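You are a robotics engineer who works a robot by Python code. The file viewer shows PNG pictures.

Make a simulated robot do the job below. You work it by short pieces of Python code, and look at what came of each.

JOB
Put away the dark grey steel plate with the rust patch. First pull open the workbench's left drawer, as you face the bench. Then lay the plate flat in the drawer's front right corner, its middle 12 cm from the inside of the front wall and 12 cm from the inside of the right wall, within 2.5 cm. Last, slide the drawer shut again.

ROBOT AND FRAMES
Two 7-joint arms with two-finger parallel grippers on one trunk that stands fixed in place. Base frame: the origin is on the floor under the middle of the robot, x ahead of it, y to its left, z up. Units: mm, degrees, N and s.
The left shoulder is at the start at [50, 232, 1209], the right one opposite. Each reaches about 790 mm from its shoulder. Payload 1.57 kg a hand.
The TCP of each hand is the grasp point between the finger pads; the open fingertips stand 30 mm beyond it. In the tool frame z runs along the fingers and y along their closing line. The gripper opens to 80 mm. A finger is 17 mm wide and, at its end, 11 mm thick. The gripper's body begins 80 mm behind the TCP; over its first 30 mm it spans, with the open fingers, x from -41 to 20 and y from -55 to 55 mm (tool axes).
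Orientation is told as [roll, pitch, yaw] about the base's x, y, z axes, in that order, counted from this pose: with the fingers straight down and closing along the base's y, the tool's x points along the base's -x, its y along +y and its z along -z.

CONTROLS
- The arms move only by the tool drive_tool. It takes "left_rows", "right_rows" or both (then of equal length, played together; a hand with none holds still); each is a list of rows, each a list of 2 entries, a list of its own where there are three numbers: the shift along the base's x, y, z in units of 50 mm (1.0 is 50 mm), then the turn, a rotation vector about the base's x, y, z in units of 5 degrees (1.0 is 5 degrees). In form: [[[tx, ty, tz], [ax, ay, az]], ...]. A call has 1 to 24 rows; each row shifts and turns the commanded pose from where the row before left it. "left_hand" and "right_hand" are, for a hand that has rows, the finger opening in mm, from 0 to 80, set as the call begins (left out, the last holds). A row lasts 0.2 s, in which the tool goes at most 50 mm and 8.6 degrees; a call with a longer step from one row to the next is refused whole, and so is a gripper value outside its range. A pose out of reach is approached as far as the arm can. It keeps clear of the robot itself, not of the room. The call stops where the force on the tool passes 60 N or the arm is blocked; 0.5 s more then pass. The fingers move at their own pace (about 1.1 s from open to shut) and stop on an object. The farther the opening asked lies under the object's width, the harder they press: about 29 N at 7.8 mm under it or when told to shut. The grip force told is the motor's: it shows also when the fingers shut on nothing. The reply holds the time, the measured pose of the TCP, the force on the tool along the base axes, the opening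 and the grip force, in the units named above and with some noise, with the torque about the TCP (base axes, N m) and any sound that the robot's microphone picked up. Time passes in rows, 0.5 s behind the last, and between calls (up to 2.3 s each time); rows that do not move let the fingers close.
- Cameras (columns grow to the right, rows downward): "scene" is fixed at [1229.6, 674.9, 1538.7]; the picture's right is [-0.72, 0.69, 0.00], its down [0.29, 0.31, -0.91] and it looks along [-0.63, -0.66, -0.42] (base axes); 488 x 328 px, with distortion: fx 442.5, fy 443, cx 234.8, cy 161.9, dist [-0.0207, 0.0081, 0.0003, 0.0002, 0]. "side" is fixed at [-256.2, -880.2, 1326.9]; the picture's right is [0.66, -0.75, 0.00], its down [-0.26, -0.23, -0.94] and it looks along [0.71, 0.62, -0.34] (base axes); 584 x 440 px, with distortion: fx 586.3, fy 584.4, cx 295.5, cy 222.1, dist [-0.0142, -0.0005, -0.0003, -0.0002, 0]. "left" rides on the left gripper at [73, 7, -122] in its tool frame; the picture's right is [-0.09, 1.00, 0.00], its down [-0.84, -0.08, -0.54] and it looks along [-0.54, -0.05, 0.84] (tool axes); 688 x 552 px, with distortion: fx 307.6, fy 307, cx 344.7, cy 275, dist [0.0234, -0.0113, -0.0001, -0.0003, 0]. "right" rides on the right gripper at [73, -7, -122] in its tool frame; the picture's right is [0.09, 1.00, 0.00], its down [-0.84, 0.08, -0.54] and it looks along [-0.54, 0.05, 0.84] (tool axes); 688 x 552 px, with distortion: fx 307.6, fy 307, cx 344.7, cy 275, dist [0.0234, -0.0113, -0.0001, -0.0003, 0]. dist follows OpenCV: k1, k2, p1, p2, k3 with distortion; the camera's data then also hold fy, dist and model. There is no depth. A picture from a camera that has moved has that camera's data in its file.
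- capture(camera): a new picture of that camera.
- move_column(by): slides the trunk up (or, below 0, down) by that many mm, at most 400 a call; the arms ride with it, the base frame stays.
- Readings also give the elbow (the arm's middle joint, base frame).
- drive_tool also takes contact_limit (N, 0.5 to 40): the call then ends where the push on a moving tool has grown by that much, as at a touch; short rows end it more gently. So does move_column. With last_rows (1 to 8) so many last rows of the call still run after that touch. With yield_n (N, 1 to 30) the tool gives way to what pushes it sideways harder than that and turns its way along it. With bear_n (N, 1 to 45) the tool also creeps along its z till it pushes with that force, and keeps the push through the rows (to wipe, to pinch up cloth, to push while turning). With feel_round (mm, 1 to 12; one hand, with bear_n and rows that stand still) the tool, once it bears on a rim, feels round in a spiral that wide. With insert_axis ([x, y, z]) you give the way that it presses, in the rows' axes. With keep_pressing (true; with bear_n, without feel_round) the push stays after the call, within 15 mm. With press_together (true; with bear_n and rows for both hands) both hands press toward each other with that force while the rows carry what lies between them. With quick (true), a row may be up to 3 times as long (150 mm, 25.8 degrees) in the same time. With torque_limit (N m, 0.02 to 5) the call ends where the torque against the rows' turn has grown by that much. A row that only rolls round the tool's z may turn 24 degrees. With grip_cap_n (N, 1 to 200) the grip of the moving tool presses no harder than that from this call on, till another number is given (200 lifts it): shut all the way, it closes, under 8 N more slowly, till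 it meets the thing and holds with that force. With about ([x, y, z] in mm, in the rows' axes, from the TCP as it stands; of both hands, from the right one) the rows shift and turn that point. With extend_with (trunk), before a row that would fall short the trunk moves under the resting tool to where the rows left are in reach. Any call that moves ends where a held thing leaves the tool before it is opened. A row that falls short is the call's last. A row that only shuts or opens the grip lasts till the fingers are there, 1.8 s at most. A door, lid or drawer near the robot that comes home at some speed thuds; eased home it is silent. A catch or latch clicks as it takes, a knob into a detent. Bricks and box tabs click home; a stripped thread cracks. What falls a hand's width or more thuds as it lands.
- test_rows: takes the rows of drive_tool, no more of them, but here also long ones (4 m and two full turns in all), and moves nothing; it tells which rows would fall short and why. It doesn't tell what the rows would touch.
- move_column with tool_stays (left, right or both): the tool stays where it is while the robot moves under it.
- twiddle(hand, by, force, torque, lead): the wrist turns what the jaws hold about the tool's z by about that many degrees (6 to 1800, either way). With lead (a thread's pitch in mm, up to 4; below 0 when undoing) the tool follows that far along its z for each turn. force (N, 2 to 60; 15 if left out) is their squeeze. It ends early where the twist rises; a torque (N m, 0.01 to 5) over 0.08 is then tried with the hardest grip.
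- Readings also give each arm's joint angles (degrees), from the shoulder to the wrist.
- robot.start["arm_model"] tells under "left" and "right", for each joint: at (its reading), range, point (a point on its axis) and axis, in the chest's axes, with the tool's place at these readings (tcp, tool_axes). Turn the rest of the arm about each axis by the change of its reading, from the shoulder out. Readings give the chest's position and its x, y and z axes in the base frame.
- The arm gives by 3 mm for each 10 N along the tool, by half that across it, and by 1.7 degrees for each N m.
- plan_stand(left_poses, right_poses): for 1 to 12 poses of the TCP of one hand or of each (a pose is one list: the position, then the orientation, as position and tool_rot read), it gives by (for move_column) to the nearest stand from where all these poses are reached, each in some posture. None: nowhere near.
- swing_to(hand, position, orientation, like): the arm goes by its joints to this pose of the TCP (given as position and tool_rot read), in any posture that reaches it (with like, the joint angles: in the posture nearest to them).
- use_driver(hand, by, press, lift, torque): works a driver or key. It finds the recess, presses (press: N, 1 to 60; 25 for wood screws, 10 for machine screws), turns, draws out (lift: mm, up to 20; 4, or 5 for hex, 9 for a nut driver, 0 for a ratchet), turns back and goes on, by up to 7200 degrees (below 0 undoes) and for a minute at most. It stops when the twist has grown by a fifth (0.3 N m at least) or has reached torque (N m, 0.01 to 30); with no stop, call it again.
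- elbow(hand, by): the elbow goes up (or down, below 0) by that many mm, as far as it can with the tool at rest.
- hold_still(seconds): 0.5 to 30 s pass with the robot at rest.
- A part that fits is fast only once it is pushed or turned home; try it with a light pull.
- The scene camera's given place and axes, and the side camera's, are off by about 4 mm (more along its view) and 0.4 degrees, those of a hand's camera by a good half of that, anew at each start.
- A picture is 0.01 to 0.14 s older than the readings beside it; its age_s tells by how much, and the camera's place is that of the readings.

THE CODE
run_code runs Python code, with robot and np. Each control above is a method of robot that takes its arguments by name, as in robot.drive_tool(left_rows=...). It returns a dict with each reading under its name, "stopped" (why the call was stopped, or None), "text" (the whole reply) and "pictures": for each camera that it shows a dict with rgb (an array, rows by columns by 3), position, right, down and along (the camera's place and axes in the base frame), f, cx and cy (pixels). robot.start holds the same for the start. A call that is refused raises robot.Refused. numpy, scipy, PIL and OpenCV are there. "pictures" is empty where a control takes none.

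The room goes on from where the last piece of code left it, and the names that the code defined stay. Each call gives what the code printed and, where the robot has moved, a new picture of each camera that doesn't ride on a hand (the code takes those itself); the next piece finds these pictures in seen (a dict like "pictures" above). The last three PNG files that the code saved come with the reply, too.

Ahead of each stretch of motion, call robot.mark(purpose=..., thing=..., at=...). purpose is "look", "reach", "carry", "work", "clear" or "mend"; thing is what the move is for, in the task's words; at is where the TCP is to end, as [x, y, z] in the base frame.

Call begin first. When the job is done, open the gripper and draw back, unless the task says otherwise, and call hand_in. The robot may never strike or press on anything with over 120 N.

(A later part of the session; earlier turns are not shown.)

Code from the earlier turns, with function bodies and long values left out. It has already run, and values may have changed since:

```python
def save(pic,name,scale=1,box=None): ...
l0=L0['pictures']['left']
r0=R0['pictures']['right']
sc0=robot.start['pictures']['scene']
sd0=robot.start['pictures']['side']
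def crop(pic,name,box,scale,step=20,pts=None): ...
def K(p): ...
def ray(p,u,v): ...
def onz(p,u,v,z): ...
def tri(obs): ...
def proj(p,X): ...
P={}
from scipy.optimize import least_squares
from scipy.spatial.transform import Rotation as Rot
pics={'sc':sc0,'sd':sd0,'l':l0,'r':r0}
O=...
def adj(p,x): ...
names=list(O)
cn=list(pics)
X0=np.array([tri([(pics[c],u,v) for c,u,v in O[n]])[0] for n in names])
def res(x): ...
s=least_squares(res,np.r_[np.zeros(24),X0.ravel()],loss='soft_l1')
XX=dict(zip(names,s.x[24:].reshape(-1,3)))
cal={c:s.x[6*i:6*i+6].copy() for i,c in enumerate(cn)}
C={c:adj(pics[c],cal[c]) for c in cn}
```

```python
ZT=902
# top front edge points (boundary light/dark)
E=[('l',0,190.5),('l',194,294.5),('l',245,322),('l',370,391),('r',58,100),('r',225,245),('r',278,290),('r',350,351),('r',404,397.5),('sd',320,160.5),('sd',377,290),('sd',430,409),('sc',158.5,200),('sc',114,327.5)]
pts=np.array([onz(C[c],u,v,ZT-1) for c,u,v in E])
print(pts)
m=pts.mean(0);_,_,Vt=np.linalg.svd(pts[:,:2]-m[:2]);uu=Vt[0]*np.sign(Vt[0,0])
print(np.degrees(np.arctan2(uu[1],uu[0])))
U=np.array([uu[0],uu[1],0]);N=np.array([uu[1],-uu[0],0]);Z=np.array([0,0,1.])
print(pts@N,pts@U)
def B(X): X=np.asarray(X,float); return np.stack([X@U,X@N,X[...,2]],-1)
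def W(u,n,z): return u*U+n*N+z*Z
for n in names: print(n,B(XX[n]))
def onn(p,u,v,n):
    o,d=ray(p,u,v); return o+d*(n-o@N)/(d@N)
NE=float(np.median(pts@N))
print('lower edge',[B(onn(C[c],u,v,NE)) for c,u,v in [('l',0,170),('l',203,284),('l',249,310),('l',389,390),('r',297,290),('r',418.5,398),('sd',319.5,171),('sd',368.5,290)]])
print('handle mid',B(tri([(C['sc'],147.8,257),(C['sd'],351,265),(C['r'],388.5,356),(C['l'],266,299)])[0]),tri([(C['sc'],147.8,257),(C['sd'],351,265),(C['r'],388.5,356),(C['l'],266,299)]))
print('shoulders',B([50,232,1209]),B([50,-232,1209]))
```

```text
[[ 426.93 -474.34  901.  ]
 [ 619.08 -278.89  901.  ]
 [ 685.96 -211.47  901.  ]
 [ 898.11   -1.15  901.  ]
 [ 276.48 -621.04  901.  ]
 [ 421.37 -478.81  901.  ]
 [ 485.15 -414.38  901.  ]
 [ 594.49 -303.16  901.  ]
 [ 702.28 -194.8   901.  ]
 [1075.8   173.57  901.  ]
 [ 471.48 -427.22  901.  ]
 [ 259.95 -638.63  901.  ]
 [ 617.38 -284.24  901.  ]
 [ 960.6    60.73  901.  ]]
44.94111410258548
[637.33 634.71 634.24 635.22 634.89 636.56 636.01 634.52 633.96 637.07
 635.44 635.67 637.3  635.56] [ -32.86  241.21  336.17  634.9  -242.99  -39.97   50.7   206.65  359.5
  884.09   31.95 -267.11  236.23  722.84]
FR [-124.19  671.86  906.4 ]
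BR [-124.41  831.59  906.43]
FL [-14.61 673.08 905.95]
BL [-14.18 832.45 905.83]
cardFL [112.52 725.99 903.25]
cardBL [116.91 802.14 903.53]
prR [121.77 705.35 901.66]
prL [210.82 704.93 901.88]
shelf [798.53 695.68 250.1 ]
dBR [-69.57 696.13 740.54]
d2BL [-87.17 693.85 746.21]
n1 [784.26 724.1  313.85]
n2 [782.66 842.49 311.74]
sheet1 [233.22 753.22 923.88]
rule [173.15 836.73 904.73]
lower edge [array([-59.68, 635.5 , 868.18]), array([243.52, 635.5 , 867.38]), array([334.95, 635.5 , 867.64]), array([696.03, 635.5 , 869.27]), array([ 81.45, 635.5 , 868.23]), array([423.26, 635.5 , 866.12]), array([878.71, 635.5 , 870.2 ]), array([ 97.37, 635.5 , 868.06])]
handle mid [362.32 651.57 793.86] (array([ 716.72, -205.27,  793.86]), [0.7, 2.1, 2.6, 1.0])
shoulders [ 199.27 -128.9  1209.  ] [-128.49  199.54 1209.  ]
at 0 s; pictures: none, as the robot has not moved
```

```python
AM=robot.start['arm_model']
def fk(q,hand='right',cz=1209.6):
    m=AM[hand];Rm=np.eye(3);t=np.zeros(3);pts=[]
    for i in range(7):
        p=np.array(m['point'][i]);a=np.array(m['axis'][i]);a=a/np.linalg.norm(a)
        pts.append(Rm@p+t)
        Ri=Rot.from_rotvec(a*np.radians(q[i]-m['at'][i])).as_matrix()
        t=Rm@(p-Ri@p)+t;Rm=Rm@Ri
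    off=np.array([0,0,cz])
    return Rm@np.array(m['tcp'])+t+off,Rm@np.array(m['tool_axes']).T,np.array(pts)+off
R00=np.diag([-1.,1,-1])
def rpy2R(r): return Rot.from_euler('xyz',r,degrees=True).as_matrix()@R00
def R2rpy(Rm): return Rot.from_matrix(Rm@R00.T).as_euler('xyz',degrees=True)
def Rtool(pitch,yaw=0,cam=1):
    # pointing along N turned by yaw (ccw), pitched down; cam=1: camera on the hand's right side
    h=Rot.from_euler('z',yaw,degrees=True).apply(N);p=np.radians(pitch)
    z=h*np.cos(p)-Z*np.sin(p);y=-(h*np.sin(p)+Z*np.cos(p))*cam
    return np.array([np.cross(y,z),y,z]).T
rng=np.array(AM['right']['range'])
def ik(pos,Rm,q0,cz,hand='right',w=0.02):
    def f(q):
        p,Rr,_=fk(q,hand,cz)
        return np.r_[p-pos,Rot.from_matrix(Rr@Rm.T).as_rotvec()*300,(q-q0)*w]
    s=least_squares(f,np.clip(q0,rng[:,0]+1.1,rng[:,1]-1.1),bounds=(rng[:,0]+1,rng[:,1]-1))
    return s.x,np.linalg.norm(s.fun[:6])
q0=np.array(robot.start['right_joint angles'])
print(fk(q0)[0],fk(q0)[2][3])
from scipy.spatial.transform import Slerp
def follow(wps,q,nst=6,show=True):
    for (pa,Ra,ca),(pb,Rb,cb) in zip(wps[:-1],wps[1:]):
        sl=Slerp([0,1],Rot.from_matrix([Ra,Rb]));em=0
        for t in np.linspace(0,1,nst+1)[1:]:
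            q,e=ik(pa+(pb-pa)*t,sl(t).as_matrix(),q,ca+(cb-ca)*t);em=max(em,e)
        pts=fk(q,cz=cb)[2]
        if show: print(B(pb).round(),cb,'q',q.round(),'err %.1f'%em,'elb',B(pts[3]).round(),'wr',B(pts[5]).round())
    return q
p0=np.array(robot.start['right_position'])
for cam in(1,-1):
  for pit,cz in((35,1000),(30,960),(40,1000)):
    print(cam,pit,cz)
    follow([(p0,R00,1209),(W(340,560,850),Rtool(pit,0,cam),cz),(W(350,645,799),Rtool(pit,0,cam),cz),(W(350,480,799),Rtool(pit,0,cam),cz),(W(350,300,799),Rtool(pit,0,cam),cz)],q0)
```

```text
[ 303.21 -340.36 1127.62] [  67.77 -502.05 1327.71]
1 35 1000
[340. 560. 850.] 1000 q [ -65.  146.   60.  102. -125.   78. -156.] err 123.9 elb [ -69.  472. 1098.] wr [ 199.  421. 1012.]
[350. 645. 799.] 1000 q [ -65.  146.   49.   93. -127.   63. -157.] err 142.0 elb [ -70.  473. 1095.] wr [191. 483. 979.]
[350. 480. 799.] 1000 q [ -65.  146.   58.  112. -126.   78. -147.] err 162.8 elb [ -69.  472. 1098.] wr [179. 378. 990.]
[350. 300. 799.] 1000 q [ -65.  146.   68.  129. -119.   85. -137.] err 234.2 elb [ -68.  471. 1101.] wr [ 140.  296. 1013.]
1 30 960
[340. 560. 850.] 960 q [ -65.  146.   63.  103. -129.   83. -158.] err 119.9 elb [ -69.  471. 1059.] wr [202. 411. 989.]
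[350. 645. 799.] 960 q [ -65.  146.   53.   93. -131.   68. -159.] err 133.5 elb [ -70.  472. 1056.] wr [197. 475. 954.]
[350. 480. 799.] 960 q [ -65.  146.   62.  113. -129.   84. -149.] err 158.4 elb [ -69.  471. 1059.] wr [181. 368. 966.]
[350. 300. 799.] 960 q [ -65.  146.   72.  130. -121.   92. -140.] err 234.3 elb [ -68.  470. 1062.] wr [138. 287. 989.]
1 40 1000
[340. 560. 850.] 1000 q [ -65.  146.   61.  100. -121.   76. -158.] err 119.1 elb [ -69.  471. 1098.] wr [ 202.  427. 1020.]
[350. 645. 799.] 1000 q [ -65.  146.   50.   91. -121.   61. -161.] err 138.0 elb [ -70.  473. 1095.] wr [193. 490. 986.]
[350. 480. 799.] 1000 q [ -65.  146.   59.  111. -121.   76. -148.] err 155.7 elb [ -69.  472. 1098.] wr [183. 384. 996.]
[350. 300. 799.] 1000 q [ -65.  146.   68.  128. -115.   83. -137.] err 224.7 elb [ -68.  470. 1101.] wr [ 145.  299. 1018.]
-1 35 1000
[340. 560. 850.] 1000 q [ -65.  146.   60.  102. -125.   77.   24.] err 124.1 elb [ -69.  472. 1098.] wr [ 199.  421. 1012.]
[350. 645. 799.] 1000 q [ -65.  146.   49.   93. -127.   63.   23.] err 142.2 elb [ -70.  473. 1095.] wr [191. 483. 979.]
[350. 480. 799.] 1000 q [ -65.  146.   58.  112. -126.   78.   33.] err 162.9 elb [ -69.  472. 1098.] wr [179. 378. 990.]
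[350. 300. 799.] 1000 q [ -65.  146.   68.  129. -119.   85.   43.] err 234.3 elb [ -68.  471. 1101.] wr [ 140.  296. 1014.]
-1 30 960
[340. 560. 850.] 960 q [ -65.  146.   63.  103. -129.   83.   22.] err 120.0 elb [ -69.  471. 1059.] wr [202. 411. 989.]
[350. 645. 799.] 960 q [ -65.  146.   53.   93. -131.   68.   21.] err 133.6 elb [ -70.  472. 1056.] wr [197. 475. 954.]
[350. 480. 799.] 960 q [ -65.  146.   62.  113. -129.   84.   31.] err 158.5 elb [ -69.  471. 1059.] wr [181. 368. 967.]
[350. 300. 799.] 960 q [ -65.  146.   72.  130. -121.   92.   40.] err 234.4 elb [ -68.  470. 1062.] wr [138. 287. 990.]
-1 40 1000
[340. 560. 850.] 1000 q [ -65.  146.   61.  100. -121.   76.   22.] err 119.2 elb [ -69.  471. 1098.] wr [ 202.  427. 1020.]
[350. 645. 799.] 1000 q [ -65.  146.   50.   91. -121.   61.   19.] err 138.1 elb [ -70.  473. 1095.] wr [193. 490. 986.]
[350. 480. 799.] 1000 q [ -65.  146.   59.  111. -121.   76.   32.] err 155.8 elb [ -69.  472. 1098.] wr [183. 384. 996.]
[350. 300. 799.] 1000 q [ -65.  146.   68.  128. -115.   83.   43.] err 224.8 elb [ -68.  470. 1101.] wr [ 145.  299. 1018.]
at 0 s; pictures: none, as the robot has not moved
```

```python
def allik(pos,Rm,cz,n=40,seed=0):
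    r=np.random.default_rng(seed);out=[]
    for i in range(n):
        q,e=ik(pos,Rm,r.uniform(rng[:,0],rng[:,1]),cz,w=0.002)
        if e<1: out.append(q)
    return out
def showall(pos,Rm,cz,n=40):
    out=allik(pos,Rm,cz,n)
    out.sort(key=lambda q:fk(q,cz=cz)[2][3][2])
    for q in out: print(q.round(),'elb',B(fk(q,cz=cz)[2][3]).round())
showall(W(350,645,799),Rtool(35,0,1),1000)
def row(pa,Ra,pb,Rb): return [list((np.array(pb)-pa)/50),list(np.degrees(Rot.from_matrix(Rb@Ra.T).as_rotvec())/5)]
dz=np.array([0,0,209.])
for cam in (1,-1):
    Rh=Rtool(35,0,cam)
    t=robot.test_rows(right_rows=[row(p0,R00,W(340,560,850)+dz,Rh),row(W(340,560,850),Rh,W(350,645,799),Rh),row(W(350,645,799),Rh,W(350,480,799),Rh),row(W(350,480,799),Rh,W(350,300,799),Rh)])
    print(t)
    print(robot.plan_stand(right_poses=[list(W(350,645,799))+list(R2rpy(Rh)),list(W(350,300,799))+list(R2rpy(Rh))]))
```

```text
[ 63.  -6. -30.  41. -27. -79. -21.] elb [ 89. 363. 884.]
[ 63.  -5. -30.  41. -26. -79. -21.] elb [ 89. 363. 885.]
[ 61. -22.  17.  41. -70. -66. -33.] elb [123. 303. 885.]
[ 61. -22.  17.  41. 110.  66. 147.] elb [123. 303. 885.]
[ 67.  -0. -47.  41. -10. -81. -15.] elb [ 79. 383. 899.]
[ 72.   3. -61.  41.   3. -82.  -9.] elb [ 75. 396. 916.]
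[ 80.   5. -87.  41.  27. -79.  -0.] elb [ 73. 410. 952.]
[  92.    2. -120.   41. -124.   71. -171.] elb [ 84. 404. 998.]
[  92.    2. -120.   41. -124.   71. -171.] elb [ 84. 404. 998.]
[  99.   -4. -146.   41.  -99.   62. -167.] elb [ 101.  383. 1027.]
[  99.   -4. -146.   41.   81.  -62.   13.] elb [ 101.  383. 1027.]
{'stopped': None, 'text': 'right hand would fall short: row 1, 2, 3, 4 (row 1: joint 1, 2 at its end (1 is at the shoulder); short by 156.0 mm and 28.0 degrees; another posture of the arm reaches the last pose; with extend_with the robot looks for a place from which the rows are in reach)', 'right hand would fall short': 'row 1, 2, 3, 4 (row 1: joint 1, 2 at its end (1 is at the shoulder); short by 156.0 mm and 28.0 degrees; another posture of the arm reaches the last pose; with extend_with the robot looks for a place from which the rows are in reach)', 'pictures': {}}
{'stopped': None, 'text': 'by: None', 'by': None, 'pictures': {}}
{'stopped': None, 'text': 'right hand would fall short: row 1, 2, 3, 4 (row 1: joint 1, 2 at its end (1 is at the shoulder); short by 97.0 mm and 35.0 degrees; another posture of the arm reaches the last pose; with extend_with the robot looks for a place from which the rows are in reach)', 'right hand would fall short': 'row 1, 2, 3, 4 (row 1: joint 1, 2 at its end (1 is at the shoulder); short by 97.0 mm and 35.0 degrees; another posture of the arm reaches the last pose; with extend_with the robot looks for a place from which the rows are in reach)', 'pictures': {}}
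{'stopped': None, 'text': 'by: None', 'by': None, 'pictures': {}}
at 0 s; pictures: scene, side
```

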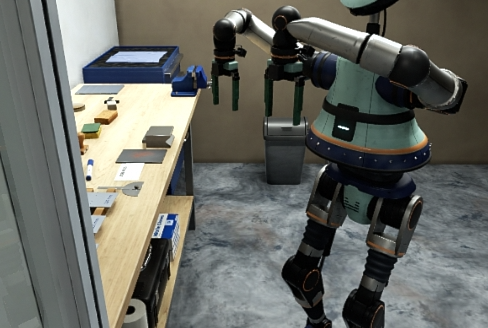

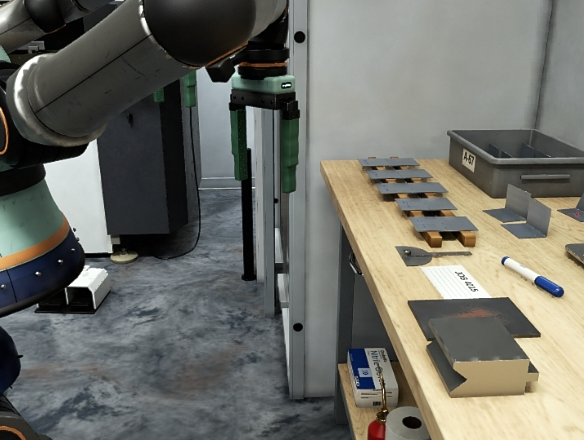

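```python
def Rh_(pitch,sw,cam):
    R_=Rtool(pitch,0,cam);up=-R_[:,1]*cam
    return Rot.from_rotvec(up*np.radians(sw)).as_matrix()@R_
def pose(p,Rm): return [float(x) for x in list(p)+list(R2rpy(Rm))]
for cam in(1,-1):
  for pit,sw in((25,20),(25,30),(35,30),(25,40)):
    Rh=Rh_(pit,sw,cam)
    print(cam,pit,sw,[robot.plan_stand(right_poses=[pose(W(355,645,797),Rh),pose(W(355,n,797),Rh)])['by'] for n in(330,290,250)])
for cam in (1,-1):
    print('grasp',robot.plan_stand(right_poses=[pose(W(-69,600,904),Rtool(10,0,cam)),pose(W(-69,540,915),Rtool(10,0,cam))])['by'])
    print('place',robot.plan_stand(right_poses=[pose(W(110,480,820),Rtool(28,-90,cam)),pose(W(200,480,800),Rtool(45,-90,cam))])['by'])
for nm,p,Rm in(('handle',W(355,645,797),Rh_(25,30,-1)),('out',W(355,290,797),Rh_(25,30,-1)),('drag',W(-69,745,936),Rtool(80,0,-1)),('pregrasp',W(-69,540,915),Rtool(10,0,-1)),('place',W(110,480,820),Rtool(28,-90,-1)),('rel',W(200,480,800),Rtool(45,-90,-1))):
    print(nm);showall(p,Rm,1110,30)
```

```text
1 25 20 [-200.0, None, -300.0]
1 25 30 [-300.0, -200.0, -200.0]
1 35 30 [-300.0, -200.0, -200.0]
1 25 40 [-300.0, -300.0, None]
-1 25 20 [None, None, -300.0]
-1 25 30 [None, None, None]
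-1 35 30 [None, None, None]
-1 25 40 [None, None, None]
grasp 0.0
place None
grasp 0.0
place None
handle
[ 36.   0. -16.  58. 144.  35. -26.] elb [  8. 329. 882.]
[ 35. -12.   7.  58. -43. -27. 134.] elb [ 42. 284. 885.]
[ 42.  11. -40.  58. -27. -42. 171.] elb [-14. 375. 902.]
[ 42.  11. -40.  58. -27. -42. 171.] elb [-14. 375. 902.]
[ 42.  11. -40.  58. -27. -42. 171.] elb [-14. 375. 902.]
[ 38. -22.  27.  58. 137.  19. -66.] elb [ 74. 257. 903.]
[ 51.  18. -65.  58. 163.  46.   7.] elb [-20. 414. 938.]
[  52.   19.  -67.   58.  -16.  -47. -171.] elb [-20. 417. 943.]
[  59.   21.  -82.   58.  -10.  -48. -162.] elb [-15. 432. 968.]
[  60.   21.  -83.   58.   -9.  -48. -161.] elb [-15. 433. 970.]
[  86.   10. -143.   58. -163.   46.   57.] elb [  50.  431. 1072.]
[  86.   10. -143.   58. -163.   46.   57.] elb [  50.  431. 1072.]
[  86.   10. -143.   58. -163.   46.   57.] elb [  50.  431. 1072.]
out
[  6. -16. -52.  86. 113.  72.  -8.] elb [-30. 163. 834.]
[  5. -17. -50.  86. -69. -70. 171.] elb [-31. 154. 835.]
[  5. -17. -50.  86. -69. -70. 171.] elb [-31. 154. 835.]
[  5. -17. -50.  86. -69. -70. 171.] elb [-31. 154. 835.]
[ -1. -22. -44.  86. 104.  63. -11.] elb [-34. 120. 842.]
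[ -1. -22. -44.  86. 104.  63. -11.] elb [-34. 120. 842.]
[ -1. -22. -44.  86. -76. -63. 169.] elb [-34. 120. 842.]
[  32.   -4.  -79.   86.  -38.  -95. -171.] elb [ 12. 282. 864.]
[  32.   -4.  -79.   86.  -38.  -95. -171.] elb [ 12. 282. 864.]
[  32.   -4.  -79.   86.  -38.  -95. -171.] elb [ 12. 282. 864.]
[  32.   -4.  -79.   86.  -38.  -95. -171.] elb [ 12. 282. 864.]
[  32.   -4.  -79.   86.  -38.  -95. -171.] elb [ 12. 282. 864.]
[  32.   -4.  -79.   86.  -38.  -95. -171.] elb [ 12. 282. 864.]
[  32.   -4.  -79.   86.  -38.  -95. -171.] elb [ 12. 282. 864.]
[  40.   -3.  -87.   86.  -29.  -99. -164.] elb [ 30. 307. 886.]
[ 49.  -3. -97.  86. 163. 103.  25.] elb [ 53. 328. 916.]
[  73.  -12. -122.   86. -163.  103.   51.] elb [ 117.  334. 1016.]
[  73.  -12. -122.   86. -163.  103.   51.] elb [ 117.  334. 1016.]
[  73.  -12. -122.   86. -163.  103.   51.] elb [ 117.  334. 1016.]
drag
[  53.   44.    4.   64. -158.  114.  -72.] elb [-147.  473. 1001.]
[  53.   44.    3.   64.   22. -114.  109.] elb [-147.  473. 1001.]
[  55.   54.  -13.   64. -139.  109.  -63.] elb [-184.  476. 1023.]
[  71.   15.   52.   64.  132.  106. -107.] elb [  -3.  455. 1030.]
[  86.    8.   77.   64.  104.   91. -115.] elb [  33.  446. 1096.]
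[ 93.   7.  87.  64. -87. -85.  64.] elb [  37.  444. 1124.]
[ 95.   7.  91.  64. -91. -82.  64.] elb [  36.  443. 1137.]
[-65. 113.  58.  64.  96. -79. 129.] elb [-230.  473. 1155.]
[ 118.   66. -128.   64.   99.  -77.  129.] elb [-229.  472. 1162.]
[-60. 114.  49.  64. 100. -76. 129.] elb [-227.  472. 1167.]
[-58. 115.  47.  64. -79.  75. -51.] elb [-226.  472. 1170.]
[-57. 115.  44.  64. -77.  75. -52.] elb [-225.  471. 1173.]
[-56. 115.  43.  64. -77.  74. -52.] elb [-225.  471. 1175.]
[ 108.    9.  110.   64.   68.   69. -113.] elb [  20.  441. 1191.]
[ 112.   11.  116.   64. -120.  -65.   69.] elb [  10.  442. 1207.]
[ 117.   14.  124.   64.   49.   61. -107.] elb [  -7.  442. 1226.]
[ 121.   17.  131.   64.   39.   57. -103.] elb [ -25.  444. 1240.]
[-44. 137.  -5.  64. -33.  55. -66.] elb [-157.  458. 1249.]
[124.  20. 138.  64.  29.  54. -98.] elb [ -44.  445. 1250.]
pregrasp
place
[  87.    5. -139.   49.  -66.  114.   80.] elb [  69.  417. 1081.]
[  87.    5. -139.   49.  114. -114. -100.] elb [  69.  417. 1081.]
[  87.    5. -139.   49.  114. -114. -100.] elb [  69.  417. 1081.]
[  87.    5. -139.   49.  114. -114. -100.] elb [  69.  417. 1081.]
[  87.    5. -139.   49.  114. -114. -100.] elb [  69.  417. 1081.]
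rel
[ 67. -22.  52.  21.  94. 114.  47.] elb [ 124.  317. 1012.]
[ 67. -22.  52.  21.  94. 114.  47.] elb [ 124.  317. 1012.]
[  77.   -4. -108.   22.  -94.  114.   70.] elb [  99.  373. 1036.]
[  77.   -4. -108.   22.   86. -114. -110.] elb [  99.  373. 1036.]
[  77.   -4. -108.   22.   86. -114. -110.] elb [  99.  373. 1036.]
[ 81. -22. 133.  22.  21. 102.  54.] elb [ 133.  324. 1052.]
[ 81. -22. 133.  22.  21. 102.  54.] elb [ 133.  324. 1052.]
[ 81. -22. 133.  22.  21. 102.  54.] elb [ 133.  324. 1052.]
[  81.  -22.  133.   22. -159. -102. -126.] elb [ 133.  324. 1052.]
[  81.  -21.  137.   22. -163. -102. -125.] elb [ 132.  326. 1054.]
[  82.   -8. -146.   22.  -56.  107.   68.] elb [ 110.  364. 1055.]
[ 82. -20. 146.  22.   9. 102.  56.] elb [ 131.  330. 1057.]
at 0 s; pictures: scene, side
```

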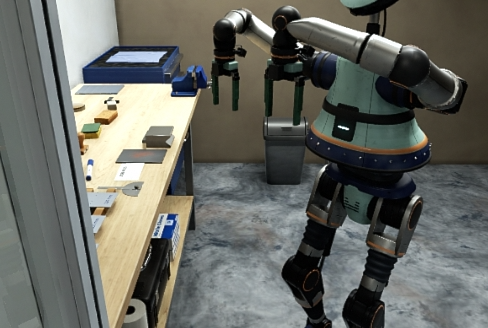

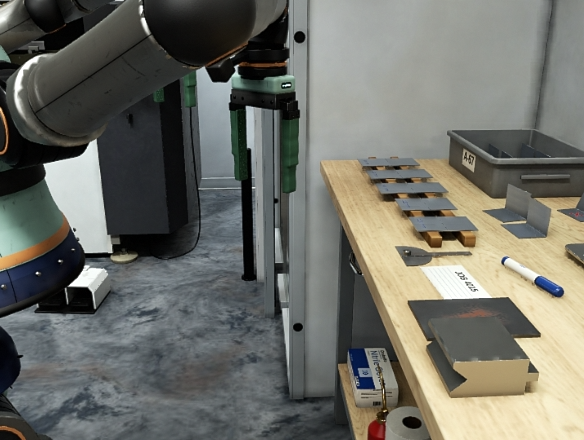

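```python
Rh=Rh_(28,25,1)
pre=W(310,540,1000)
for seed in ([80,15,-120,60,10,-46,40],[70,20,-100,60,0,-46,30],[80,15,-135,60,-160,46,-130]):
    q1,e=ik(pre,Rh,np.array(seed,float),1209.6)
    print('q1',q1.round(),e)
    for t in np.linspace(0,1,9):
        p,Rm,pts=fk(q0+(q1-q0)*t)
        d=(pre-p0)/np.linalg.norm(pre-p0);dev=np.linalg.norm((p-p0)-d*np.clip((p-p0)@d,0,np.linalg.norm(pre-p0)))
        print('  ',B(p).round(),round(dev),'elb',B(pts[3]).round(),'wr',B(pts[5]).round())
q1,e=ik(pre,Rh,np.array([80,15,-120,60,10,-46,40.]),1209.6)
cz=1100
q=follow([(pre,Rh,1209),(pre-[0,0,109],Rh,cz),(W(335,590,826),Rh,cz),(W(355,645,797),Rh,cz),(W(355,480,797),Rh,cz),(W(355,290,797),Rh,cz),(W(330,250,830),Rh,cz),(W(250,400,1000),Rtool(50,20,1),cz),(W(-69,745,960),Rtool(70,0,1),cz),(W(-69,655,936),Rtool(70,0,1),cz),(W(-69,545,915),Rtool(12,0,1),1209),(W(-69,600,904),Rtool(12,0,1),1209),(W(110,450,950),Rtool(28,-65,1),1100),(W(110,450,820),Rtool(28,-65,1),1100),(W(190,420,800),Rtool(45,-65,1),1100)],q1)
```

```text
q1 [  94.   25. -119.   99.   22.  -78.   37.] 0.007019910005477155
   [ -26.  455. 1128.] 1 elb [-307.  403. 1328.] wr [ -26.  455. 1338.]
   [  46.  445. 1122.] 32 elb [-328.  409. 1272.] wr [ -57.  496. 1297.]
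   [ 118.  459. 1148.] 75 elb [-324.  421. 1215.] wr [ -58.  522. 1243.]
   [ 179.  491. 1169.] 112 elb [-296.  439. 1168.] wr [ -26.  528. 1191.]
   [ 239.  522. 1160.] 125 elb [-250.  459. 1137.] wr [  30.  515. 1150.]
   [ 299.  530. 1118.] 107 elb [-191.  476. 1128.] wr [  94.  484. 1124.]
   [ 341.  519. 1058.] 69 elb [-128.  487. 1140.] wr [ 153.  440. 1109.]
   [ 345.  515. 1007.] 44 elb [ -66.  486. 1173.] wr [ 195.  398. 1098.]
   [ 310.  540. 1000.] 0 elb [ -13.  471. 1220.] wr [ 221.  372. 1089.]
q1 [ 79.  30. -99.  99.  12. -83.  23.] 0.0072988588033763456
   [ -26.  455. 1128.] 1 elb [-307.  403. 1328.] wr [ -26.  455. 1338.]
   [  49.  450. 1124.] 32 elb [-326.  409. 1275.] wr [ -55.  495. 1301.]
   [ 118.  469. 1153.] 77 elb [-325.  420. 1221.] wr [ -60.  521. 1253.]
   [ 170.  511. 1179.] 119 elb [-304.  434. 1173.] wr [ -37.  532. 1202.]
   [ 216.  556. 1175.] 140 elb [-266.  450. 1137.] wr [   8.  527. 1159.]
   [ 263.  581. 1137.] 128 elb [-215.  466. 1116.] wr [  68.  504. 1128.]
   [ 304.  578. 1080.] 86 elb [-156.  477. 1112.] wr [ 129.  465. 1109.]
   [ 323.  557. 1027.] 34 elb [ -95.  481. 1126.] wr [ 182.  418. 1098.]
   [ 310.  540. 1000.] 0 elb [ -37.  475. 1155.] wr [ 221.  372. 1089.]
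q1 [ 103.   20. -131.   99. -151.   74. -133.] 0.006788762314844499
   [ -26.  455. 1128.] 1 elb [-307.  403. 1328.] wr [ -26.  455. 1338.]
   [ -35.  497. 1084.] 59 elb [-328.  409. 1268.] wr [ -58.  498. 1293.]
   [ -18.  519. 1028.] 104 elb [-321.  423. 1208.] wr [ -54.  522. 1235.]
   [ 26. 522. 975.] 131 elb [-288.  443. 1161.] wr [ -14.  524. 1181.]
   [ 87. 513. 936.] 140 elb [-234.  465. 1135.] wr [  49.  503. 1142.]
   [152. 502. 916.] 135 elb [-168.  482. 1134.] wr [ 116.  463. 1119.]
   [211. 500. 917.] 115 elb [-101.  489. 1159.] wr [ 170.  417. 1105.]
   [264. 513. 943.] 73 elb [ -40.  481. 1203.] wr [ 204.  381. 1094.]
   [ 310.  540. 1000.] 0 elb [   9.  456. 1261.] wr [ 221.  372. 1089.]
[310. 540. 891.] 1100 q [  94.   25. -119.   99.   22.  -78.   37.] err 0.0 elb [ -13.  471. 1110.] wr [221. 372. 980.]
[335. 590. 826.] 1100 q [  86.   21. -121.   79.   18.  -65.   39.] err 0.0 elb [   8.  459. 1068.] wr [246. 422. 915.]
[355. 645. 797.] 1100 q [  80.   15. -121.   57.   18.  -51.   36.] err 0.0 elb [  28.  443. 1040.] wr [266. 477. 886.]
[355. 480. 797.] 1100 q [  80.    9. -120.   82.   17.  -81.   44.] err 0.0 elb [  53.  424. 1040.] wr [266. 312. 886.]
[355. 290. 797.] 1100 q [  73.  -12. -117.   85.   20. -105.   48.] err 0.0 elb [ 117.  334. 1006.] wr [266. 122. 886.]
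[330. 250. 830.] 1100 q [  77.  -15. -116.   93.   27. -114.   53.] err 0.0 elb [ 130.  322. 1026.] wr [241.  82. 919.]
[ 250.  400. 1000.] 1100 q [  98.   24.  -86.  115.   62. -110.   18.] err 0.0 elb [  -6.  465. 1139.] wr [ 204.  273. 1161.]
[-69. 745. 960.] 1100 q [ 93.  75. -83.  76.  74. -86. -45.] err 0.0 elb [-258.  465. 1108.] wr [ -69.  673. 1157.]
[-69. 655. 936.] 1100 q [ 91.  87. -85. 104.  74. -87. -28.] err 0.0 elb [-310.  433. 1102.] wr [ -69.  583. 1133.]
[-69. 545. 915.] 1209 q [  54.   71. -118.  127.  -25. -109.   44.] err 0.0 elb [-262.  453. 1137.] wr [-69. 340. 959.]
[-69. 600. 904.] 1209 q [  57.   73. -116.  118.  -23.  -97.   45.] err 0.0 elb [-266.  453. 1146.] wr [-69. 395. 948.]
[110. 450. 950.] 1100 q [ 115.    7. -136.   88.  112. -114.   80.] err 0.5 elb [  47.  409. 1212.] wr [ 278.  372. 1049.]
[110. 450. 820.] 1100 q [  97.    3. -142.   77.  106. -105.   83.] err 0.0 elb [  79.  408. 1121.] wr [278. 372. 919.]
[190. 420. 800.] 1100 q [  95.   -1. -134.   68.  107.  -97.   81.] err 0.0 elb [  94.  393. 1114.] wr [325. 357. 948.]
at 0 s; pictures: none, as the robot has not moved
```

```python
state=dict(robot.start)
def upd(r,show=True):
    state.update({k:v for k,v in r.items() if k not in('pictures',)})
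    if show:
        print(r['text'])
        print('B tcp',B(state['right_position']),'B force',B(state['right_force']),'B elbow',B(state['right_elbow']))
    return r
def cur(h='right'): return np.array(state[h+'_position'],float),rpy2R(state[h+'_tool_rot'])
def seg(pa,Ra,pb,Rb,step=35,ang=7,n=None,ease=False):
    d=np.array(pb,float)-pa;rv=np.degrees(Rot.from_matrix(Rb@Ra.T).as_rotvec())
    if n is None: n=max(1,int(np.ceil(max(np.linalg.norm(d)/step,np.linalg.norm(rv)/ang))))
    w=np.ones(n)
    if ease: w=np.r_[0.5,np.ones(max(n-1,0)),0.5]
    w=w/w.sum()
    return [[[float(x) for x in d*k/50],[float(x) for x in rv*k/5]] for k in w]
STILL=[[0,0,0],[0,0,0]]
pl,Rl=cur('left')
plt_=np.array([400,215,1215.]);Rlt=rpy2R([-25,0,0])
rows=seg(pl,Rl,plt_,Rlt,step=40,ease=True)
print(robot.test_rows(left_rows=rows)['text'])
Rh=Rh_(28,25,1)
G=W(358,646,797);pre=G-115*Rh[:,2]
print(B(pre))
for nm,pt in(('tipU',[0,-31,30]),('tipU2',[8.5,-31,30]),('body',[20,-55,-80]),('body2',[20,-55,-110]),('body3',[30,-55,-140]),('cam',[95,-30,-105])):
    print(nm,B(G+Rh@np.array(pt)))
q1,e=ik(pre+[0,0,109],Rh,np.array([80,15,-120,60,10,-46,40.]),1209.6)
print(q1,e)
for t in np.linspace(0,1,9):
    p,Rm,pts=fk(q0+(q1-q0)*t);print('  ',B(p).round(),'elb',B(pts[3]).round(),'wr',B(pts[5]).round())
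```

```text
every row is in reach
[309.4  553.97 845.93]
tipU [370.68 684.56 811.61]
tipU2 [362.97 687.73 809.92]
body [306.06 615.27 875.63]
body2 [293.39 591.26 888.4 ]
body3 [271.64 570.98 899.18]
cam [227.53 611.51 849.32]
[  88.42   24.53 -120.42   92.71   17.21  -74.73   40.1 ] 0.0063140907129741386
   [ -26.  455. 1128.] elb [-307.  403. 1328.] wr [ -26.  455. 1338.]
   [  44.  450. 1116.] elb [-327.  409. 1271.] wr [ -57.  501. 1293.]
   [ 114.  468. 1132.] elb [-323.  421. 1214.] wr [ -59.  529. 1234.]
   [ 176.  503. 1141.] elb [-297.  438. 1165.] wr [ -29.  537. 1174.]
   [ 236.  533. 1121.] elb [-251.  456. 1131.] wr [  26.  525. 1124.]
   [ 295.  541. 1070.] elb [-193.  472. 1117.] wr [  91.  493. 1090.]
   [ 334.  530. 1007.] elb [-129.  482. 1124.] wr [ 150.  450. 1068.]
   [338. 527. 957.] elb [ -66.  482. 1151.] wr [ 193.  410. 1054.]
   [309. 554. 955.] elb [  -9.  469. 1192.] wr [ 221.  386. 1044.]
at 0 s; pictures: scene, side
```

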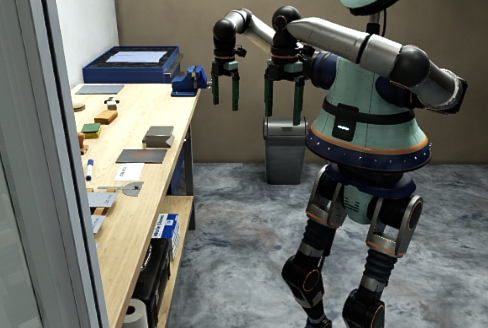

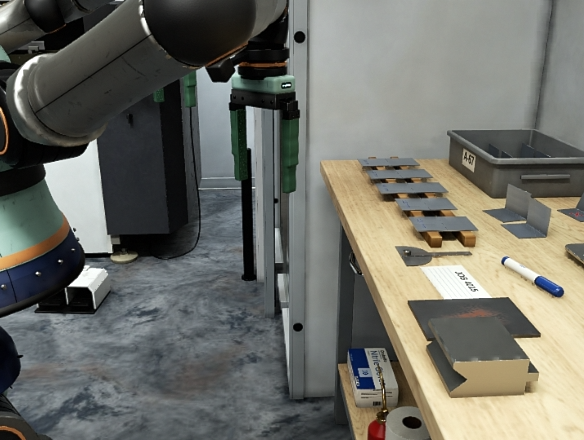

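```python
def fl(x): return [float(v) for v in x]
robot.mark(purpose='clear',thing='left drawer',at=fl(plt_))
upd(robot.drive_tool(left_rows=rows),False)
robot.mark(purpose='reach',thing='left drawer',at=fl(G))
upd(robot.swing_to(hand='right',position=fl(pre+[0,0,109]),orientation=fl(R2rpy(Rh)),like=fl(q1)))
if state['stopped'] is None and np.linalg.norm(cur()[0]-pre-[0,0,109])<10:
    upd(robot.move_column(by=-109))
r1=robot.capture(camera='right')['pictures']['right'];l1=robot.capture(camera='left')['pictures']['left']
save(r1,'a.png',1.6);save(l1,'b.png',1.6)
```

```text
time_s: 6.6
left_position: [399.1, 211.7, 1214.4]
left_tool_rot: [-25.1, 0.1, -0.1]
left_force: [0.0, -0.6, 0.7]
left_moment: [-0.03, 0.05, 0.01]
left_gripper_width: 79.9
left_grip_force: 0.0
left_joint angles: [106.8, 57.1, -73.5, 98.9, -57.6, 99.1, -127.5]
left_elbow: [215.5, 469.0, 1265.4]
right_position: [609.9, -174.3, 954.1]
right_tool_rot: [-64.2, -11.3, 67.1]
right_force: [0.0, 0.0, -0.1]
right_moment: [-0.02, 0.01, -0.02]
right_gripper_width: 79.9
right_grip_force: 0.0
right_joint angles: [85.9, 25.6, -116.8, 92.6, 15.6, -75.7, 37.4]
right_elbow: [324.2, -340.3, 1181.8]
trunk travel left (down, up): [-377.0, 65.0]
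chest position: [0.2, 0.1, 1209.8]
chest axes: [[1.0, 0.0, -0.0001], [0.0, 1.0, -0.0001], [0.0001, 0.0001, 1.0]]
B tcp [308.59 554.2  954.1 ] B force [ 0.   0.  -0.1] B elbow [ -10.9   469.88 1181.8 ]
time_s: 8.5
left_position: [400.6, 210.5, 1106.5]
left_tool_rot: [-25.1, 0.1, -0.1]
left_force: [0.4, -0.1, -0.4]
left_moment: [0.0, 0.0, -0.01]
left_gripper_width: 79.9
left_grip_force: 0.1
left_joint angles: [107.1, 57.1, -73.7, 98.9, -57.4, 99.1, -127.5]
left_elbow: [216.9, 469.0, 1156.9]
right_position: [610.0, -174.1, 846.8]
right_tool_rot: [-64.3, -11.3, 67.2]
right_force: [-0.3, -0.5, 1.0]
right_moment: [0.0, -0.02, -0.03]
right_gripper_width: 79.9
right_grip_force: 0.1
right_joint angles: [86.2, 25.7, -116.8, 92.8, 15.8, -75.7, 37.3]
right_elbow: [321.0, -340.1, 1071.0]
trunk travel left (down, up): [-268.0, 174.0]
chest position: [0.4, -0.5, 1100.1]
chest axes: [[1.0, 0.0, 0.0], [0.0, 1.0, 0.0], [0.0, 0.0, 1.0]]
B tcp [308.8  554.13 846.8 ] B force [-0.57  0.14  1.  ] B elbow [ -13.03  467.48 1071.  ]
at 8 s; pictures: scene, side, a.png, b.png
```

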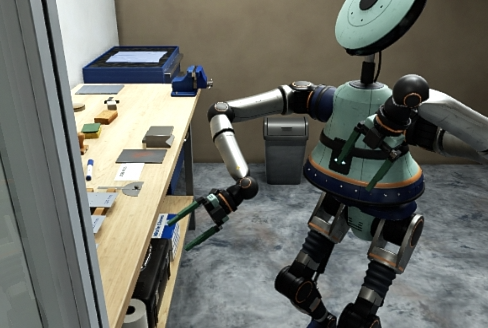

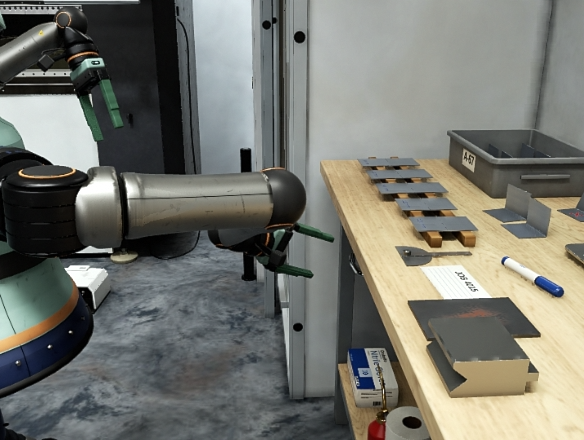

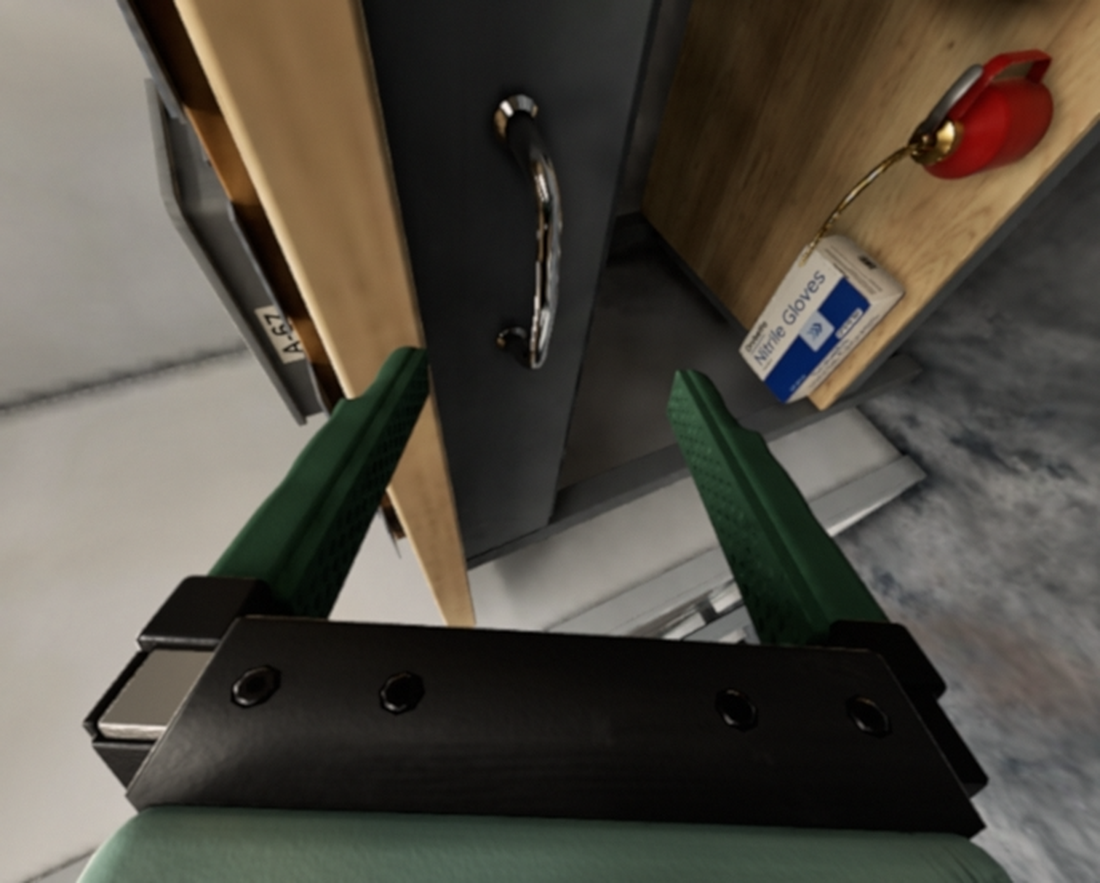

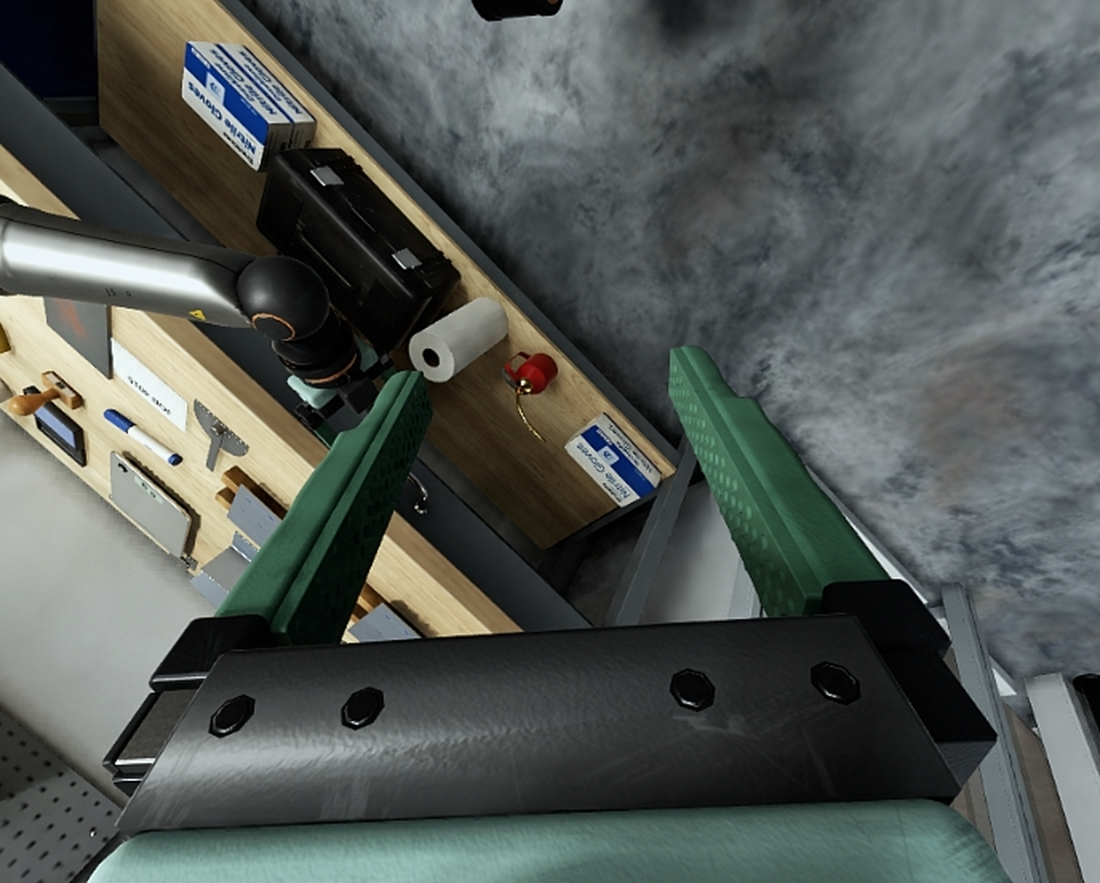

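```python
def hc(p,k):
    # carry the start calibration over in the camera's own frame
    p0_=pics[k];A=np.array([p0_['right'],p0_['down'],p0_['along']]);Bm=np.array([p['right'],p['down'],p['along']])
    M=Bm.T@A
    return adj(p,np.r_[M@cal[k][:3],M@cal[k][3:]])
R1=hc(r1,'r');L1=hc(l1,'l')
for n in(690,695,700): print(n,B(onn(R1,322.5,73,n)),B(onn(R1,320,213,n)),B(onn(R1,344,328,n)),B(onn(R1,411,0,n)))
print(B(tri([(R1,320,213),(L1,263,317)])[0]),tri([(R1,320,213),(L1,263,317)])[1])
for v,u in((130,342.5),(150,343),(170,342.5),(190,341),(215,338)): print(v,B(onn(R1,u,v,651)),B(onz(R1,u,v,794)))
print('edge',B(onn(R1,225,0,NE)),B(onn(R1,296,388,NE)),B(onn(R1,109,0,NE)),B(onn(R1,278,388,NE)))
crop(r1,'a.png',(260,40,420,260),5,10,proj(R1,[W(u,651.5,794) for u in(322,342,362,382,402)]))
rows=seg(*cur(),G,Rh,step=30,ease=True)
print(robot.test_rows(right_rows=rows+seg(G,Rh,G-400*N,Rh,step=40))['text'])
```

```text
690 [294.89 690.   797.8 ] [426.3  690.   796.87] [789.49 690.   734.87] [260.38 690.   738.97]
695 [297.41 695.   795.55] [432.06 695.   794.6 ] [804.2  695.   731.07] [262.04 695.   735.27]
700 [299.92 700.   793.3 ] [437.81 700.   792.32] [818.9  700.   727.27] [263.71 700.   731.56]
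[430.64 694.95 796.61] [1.8, 1.8]
130 [310.7  651.   800.33] [319.09 662.68 794.  ]
150 [325.78 651.   798.59] [332.51 659.29 794.  ]
170 [342.82 651.   797.43] [348.43 657.12 794.  ]
190 [362.16 651.   797.  ] [367.67 656.33 794.  ]
215 [390.3  651.   797.48] [397.78 657.21 794.  ]
edge [238.48 635.5  861.82] [862.27 635.5  864.41] [236.72 635.5  898.59] [799.52 635.5  896.83]
every row is in reach
at 8 s; pictures: scene, side, a.png
```

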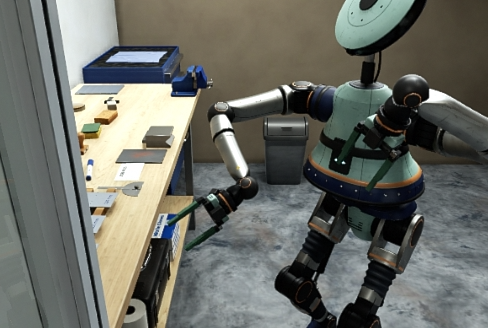

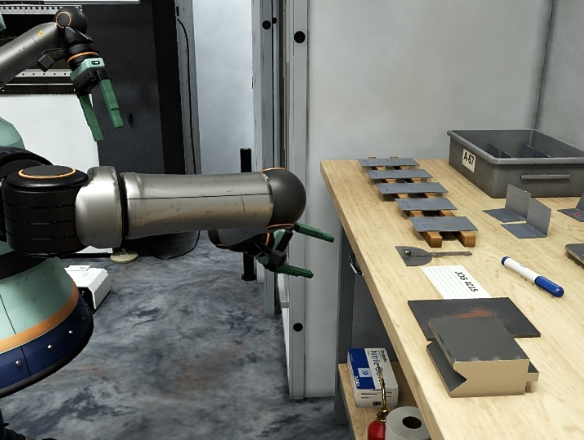

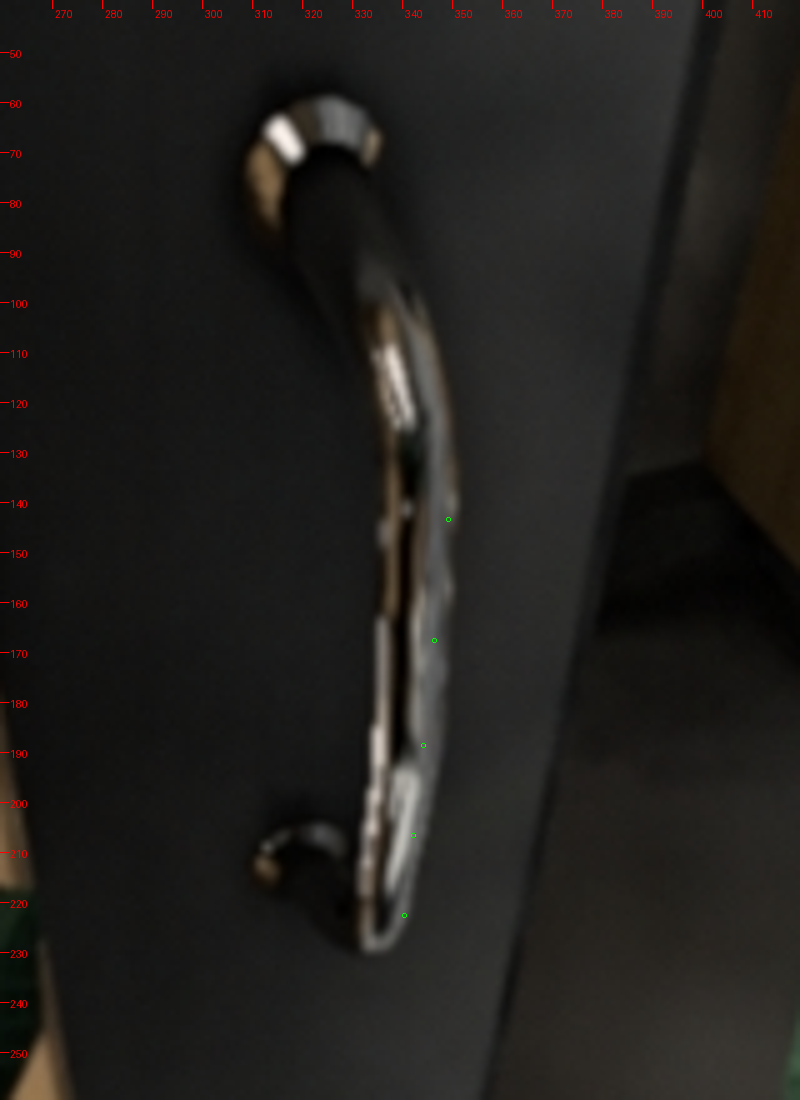

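```python
G=W(360,646,799)
robot.mark(purpose='reach',thing='left drawer',at=fl(G))
rows=seg(*cur(),G,Rh,step=24,ease=True)
upd(robot.drive_tool(right_rows=rows,right_hand=34))
if state['stopped'] is None and np.linalg.norm(state['right_force'])<4:
    upd(robot.drive_tool(right_rows=[STILL],right_hand=0))
r2=robot.capture(camera='right')['pictures']['right'];save(r2,'a.png',1.6)
```

```text
time_s: 10.1
left_position: [399.7, 211.9, 1106.0]
left_tool_rot: [-25.1, 0.1, -0.1]
left_force: [-0.6, -0.5, 0.2]
left_moment: [-0.01, 0.02, -0.03]
left_gripper_width: 79.9
left_grip_force: 0.0
left_joint angles: [106.9, 57.3, -73.8, 99.1, -57.5, 98.9, -127.6]
left_elbow: [215.5, 471.2, 1159.4]
right_position: [710.4, -202.4, 797.7]
right_tool_rot: [-64.5, -11.6, 67.4]
right_force: [0.1, 0.0, 0.4]
right_moment: [0.01, -0.02, 0.01]
right_gripper_width: 34.2
right_grip_force: 0.1
right_joint angles: [77.8, 15.4, -116.6, 55.6, 15.7, -50.9, 33.7]
right_elbow: [326.2, -292.4, 1031.4]
right joints allow a turn about the tool's z of: [200.0, -220.0]
trunk travel left (down, up): [-268.0, 174.0]
chest position: [-0.4, 0.0, 1100.3]
chest axes: [[1.0, 0.0, 0.0], [0.0, 1.0, 0.0001], [0.0, -0.0001, 1.0]]
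B tcp [359.87 645.08 797.7 ] B force [0.07 0.07 0.4 ] B elbow [  24.35  437.39 1031.4 ]
time_s: 10.8
left_position: [399.4, 211.8, 1106.0]
left_tool_rot: [-25.1, 0.0, -0.1]
left_force: [-0.9, 0.3, 0.0]
left_mean force: [0.01, 0.03, -0.14]
left_moment: [-0.01, -0.03, 0.01]
left_gripper_width: 79.9
left_grip_force: 0.1
left_joint angles: [106.9, 57.3, -73.8, 99.1, -57.5, 98.9, -127.6]
left_elbow: [215.5, 471.2, 1159.4]
right_position: [713.2, -204.7, 801.2]
right_tool_rot: [-64.9, -11.9, 67.4]
right_force: [2.2, -1.5, 5.4]
right_mean force: [1.15, -0.6, 2.13]
right_moment: [0.08, -0.13, -0.03]
right_gripper_width: 11.2
right_grip_force: 29.2
right_joint angles: [78.0, 15.4, -116.5, 55.5, 15.4, -51.1, 34.0]
right_elbow: [331.4, -293.3, 1032.3]
right joints allow a turn about the tool's z of: [200.0, -220.0]
trunk travel left (down, up): [-268.0, 174.0]
chest position: [-0.7, 0.0, 1100.4]
chest axes: [[1.0, 0.0, 0.0004], [0.0, 1.0, 0.0], [-0.0004, 0.0, 1.0]]
B tcp [360.23 648.68 801.2 ] B force [0.5  2.62 5.4 ] B elbow [  27.39  441.7  1032.3 ]
at 11 s; pictures: scene, side, a.png
```

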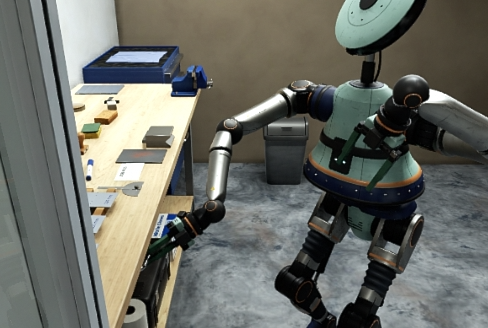

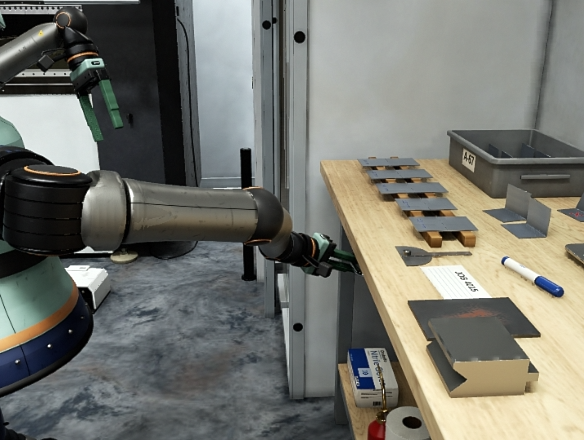

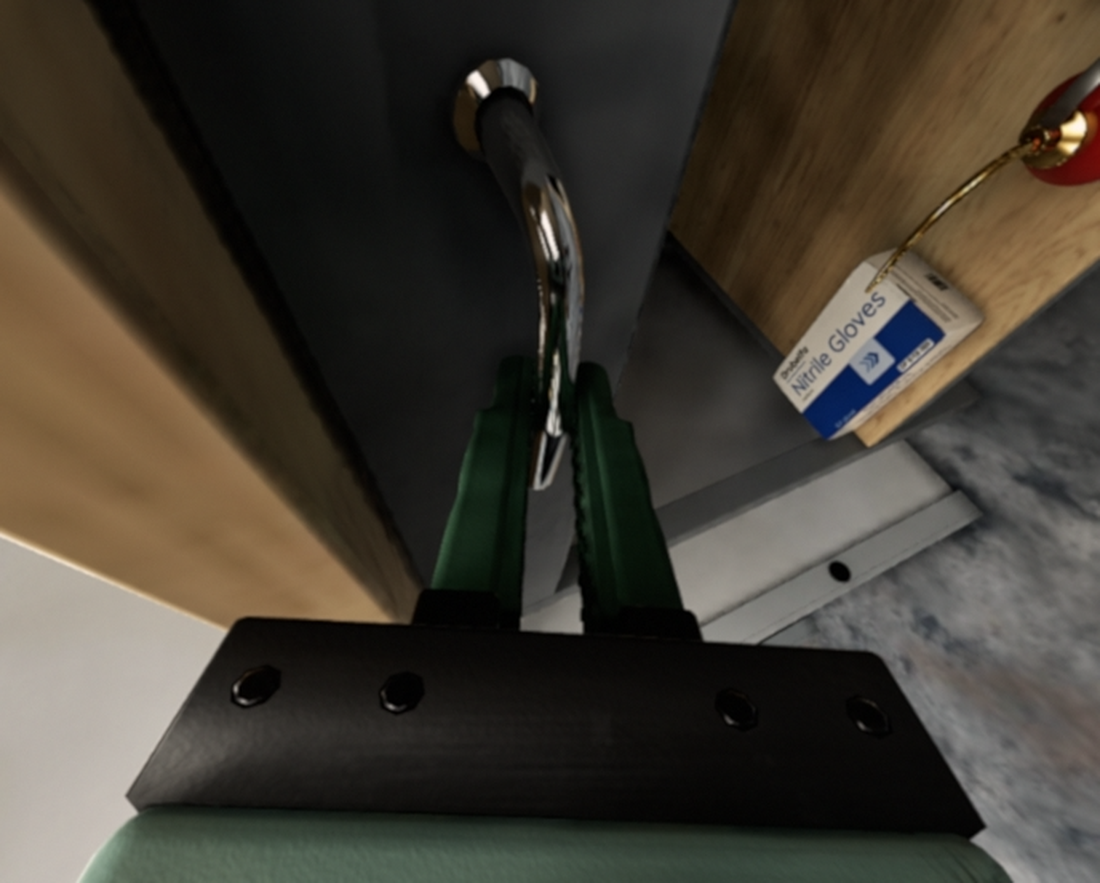

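```python
Gp=G+Z*2
robot.mark(purpose='work',thing='left drawer',at=fl(Gp-250*N))
steps=[4,8,14,20]+[24]*7+[18,12,6]
rows=[[fl((-N*s+(Z*2 if i==0 else 0))/50),[0,0,0]] for i,s in enumerate(steps)]
print(sum(steps))
upd(robot.drive_tool(right_rows=rows))
r3=robot.capture(camera='right')['pictures']['right'];l3=robot.capture(camera='left')['pictures']['left']
save(r3,'a.png',1.4);save(l3,'b.png',1.8)
```

```text
250
time_s: 14.0
left_position: [399.7, 211.5, 1106.1]
left_tool_rot: [-25.1, 0.0, -0.1]
left_force: [0.0, -0.6, -1.0]
left_moment: [0.01, -0.01, -0.01]
left_gripper_width: 79.9
left_grip_force: 0.2
left_joint angles: [107.0, 57.2, -73.7, 98.9, -57.4, 99.1, -127.5]
left_elbow: [217.0, 467.1, 1158.5]
right_position: [533.3, -26.0, 800.5]
right_tool_rot: [-65.0, -11.9, 67.2]
right_force: [1.6, -2.7, 5.3]
right_moment: [0.02, -0.28, -0.12]
right_gripper_width: 11.2
right_grip_force: 29.1
right_joint angles: [75.0, 2.0, -114.7, 85.4, 15.0, -93.9, 43.4]
right_elbow: [335.1, -226.7, 1013.9]
right joints allow a turn about the tool's z of: [170.0, -240.0]
trunk travel left (down, up): [-268.0, 174.0]
chest position: [0.5, 0.1, 1100.1]
chest axes: [[1.0, 0.0, 0.0003], [0.0, 1.0, 0.0002], [-0.0003, -0.0002, 1.0]]
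B tcp [359.12 395.12 800.5 ] B force [-0.77  3.04  5.3 ] B elbow [  77.06  397.17 1013.9 ]
at 14 s; pictures: scene, side, a.png, b.png
```

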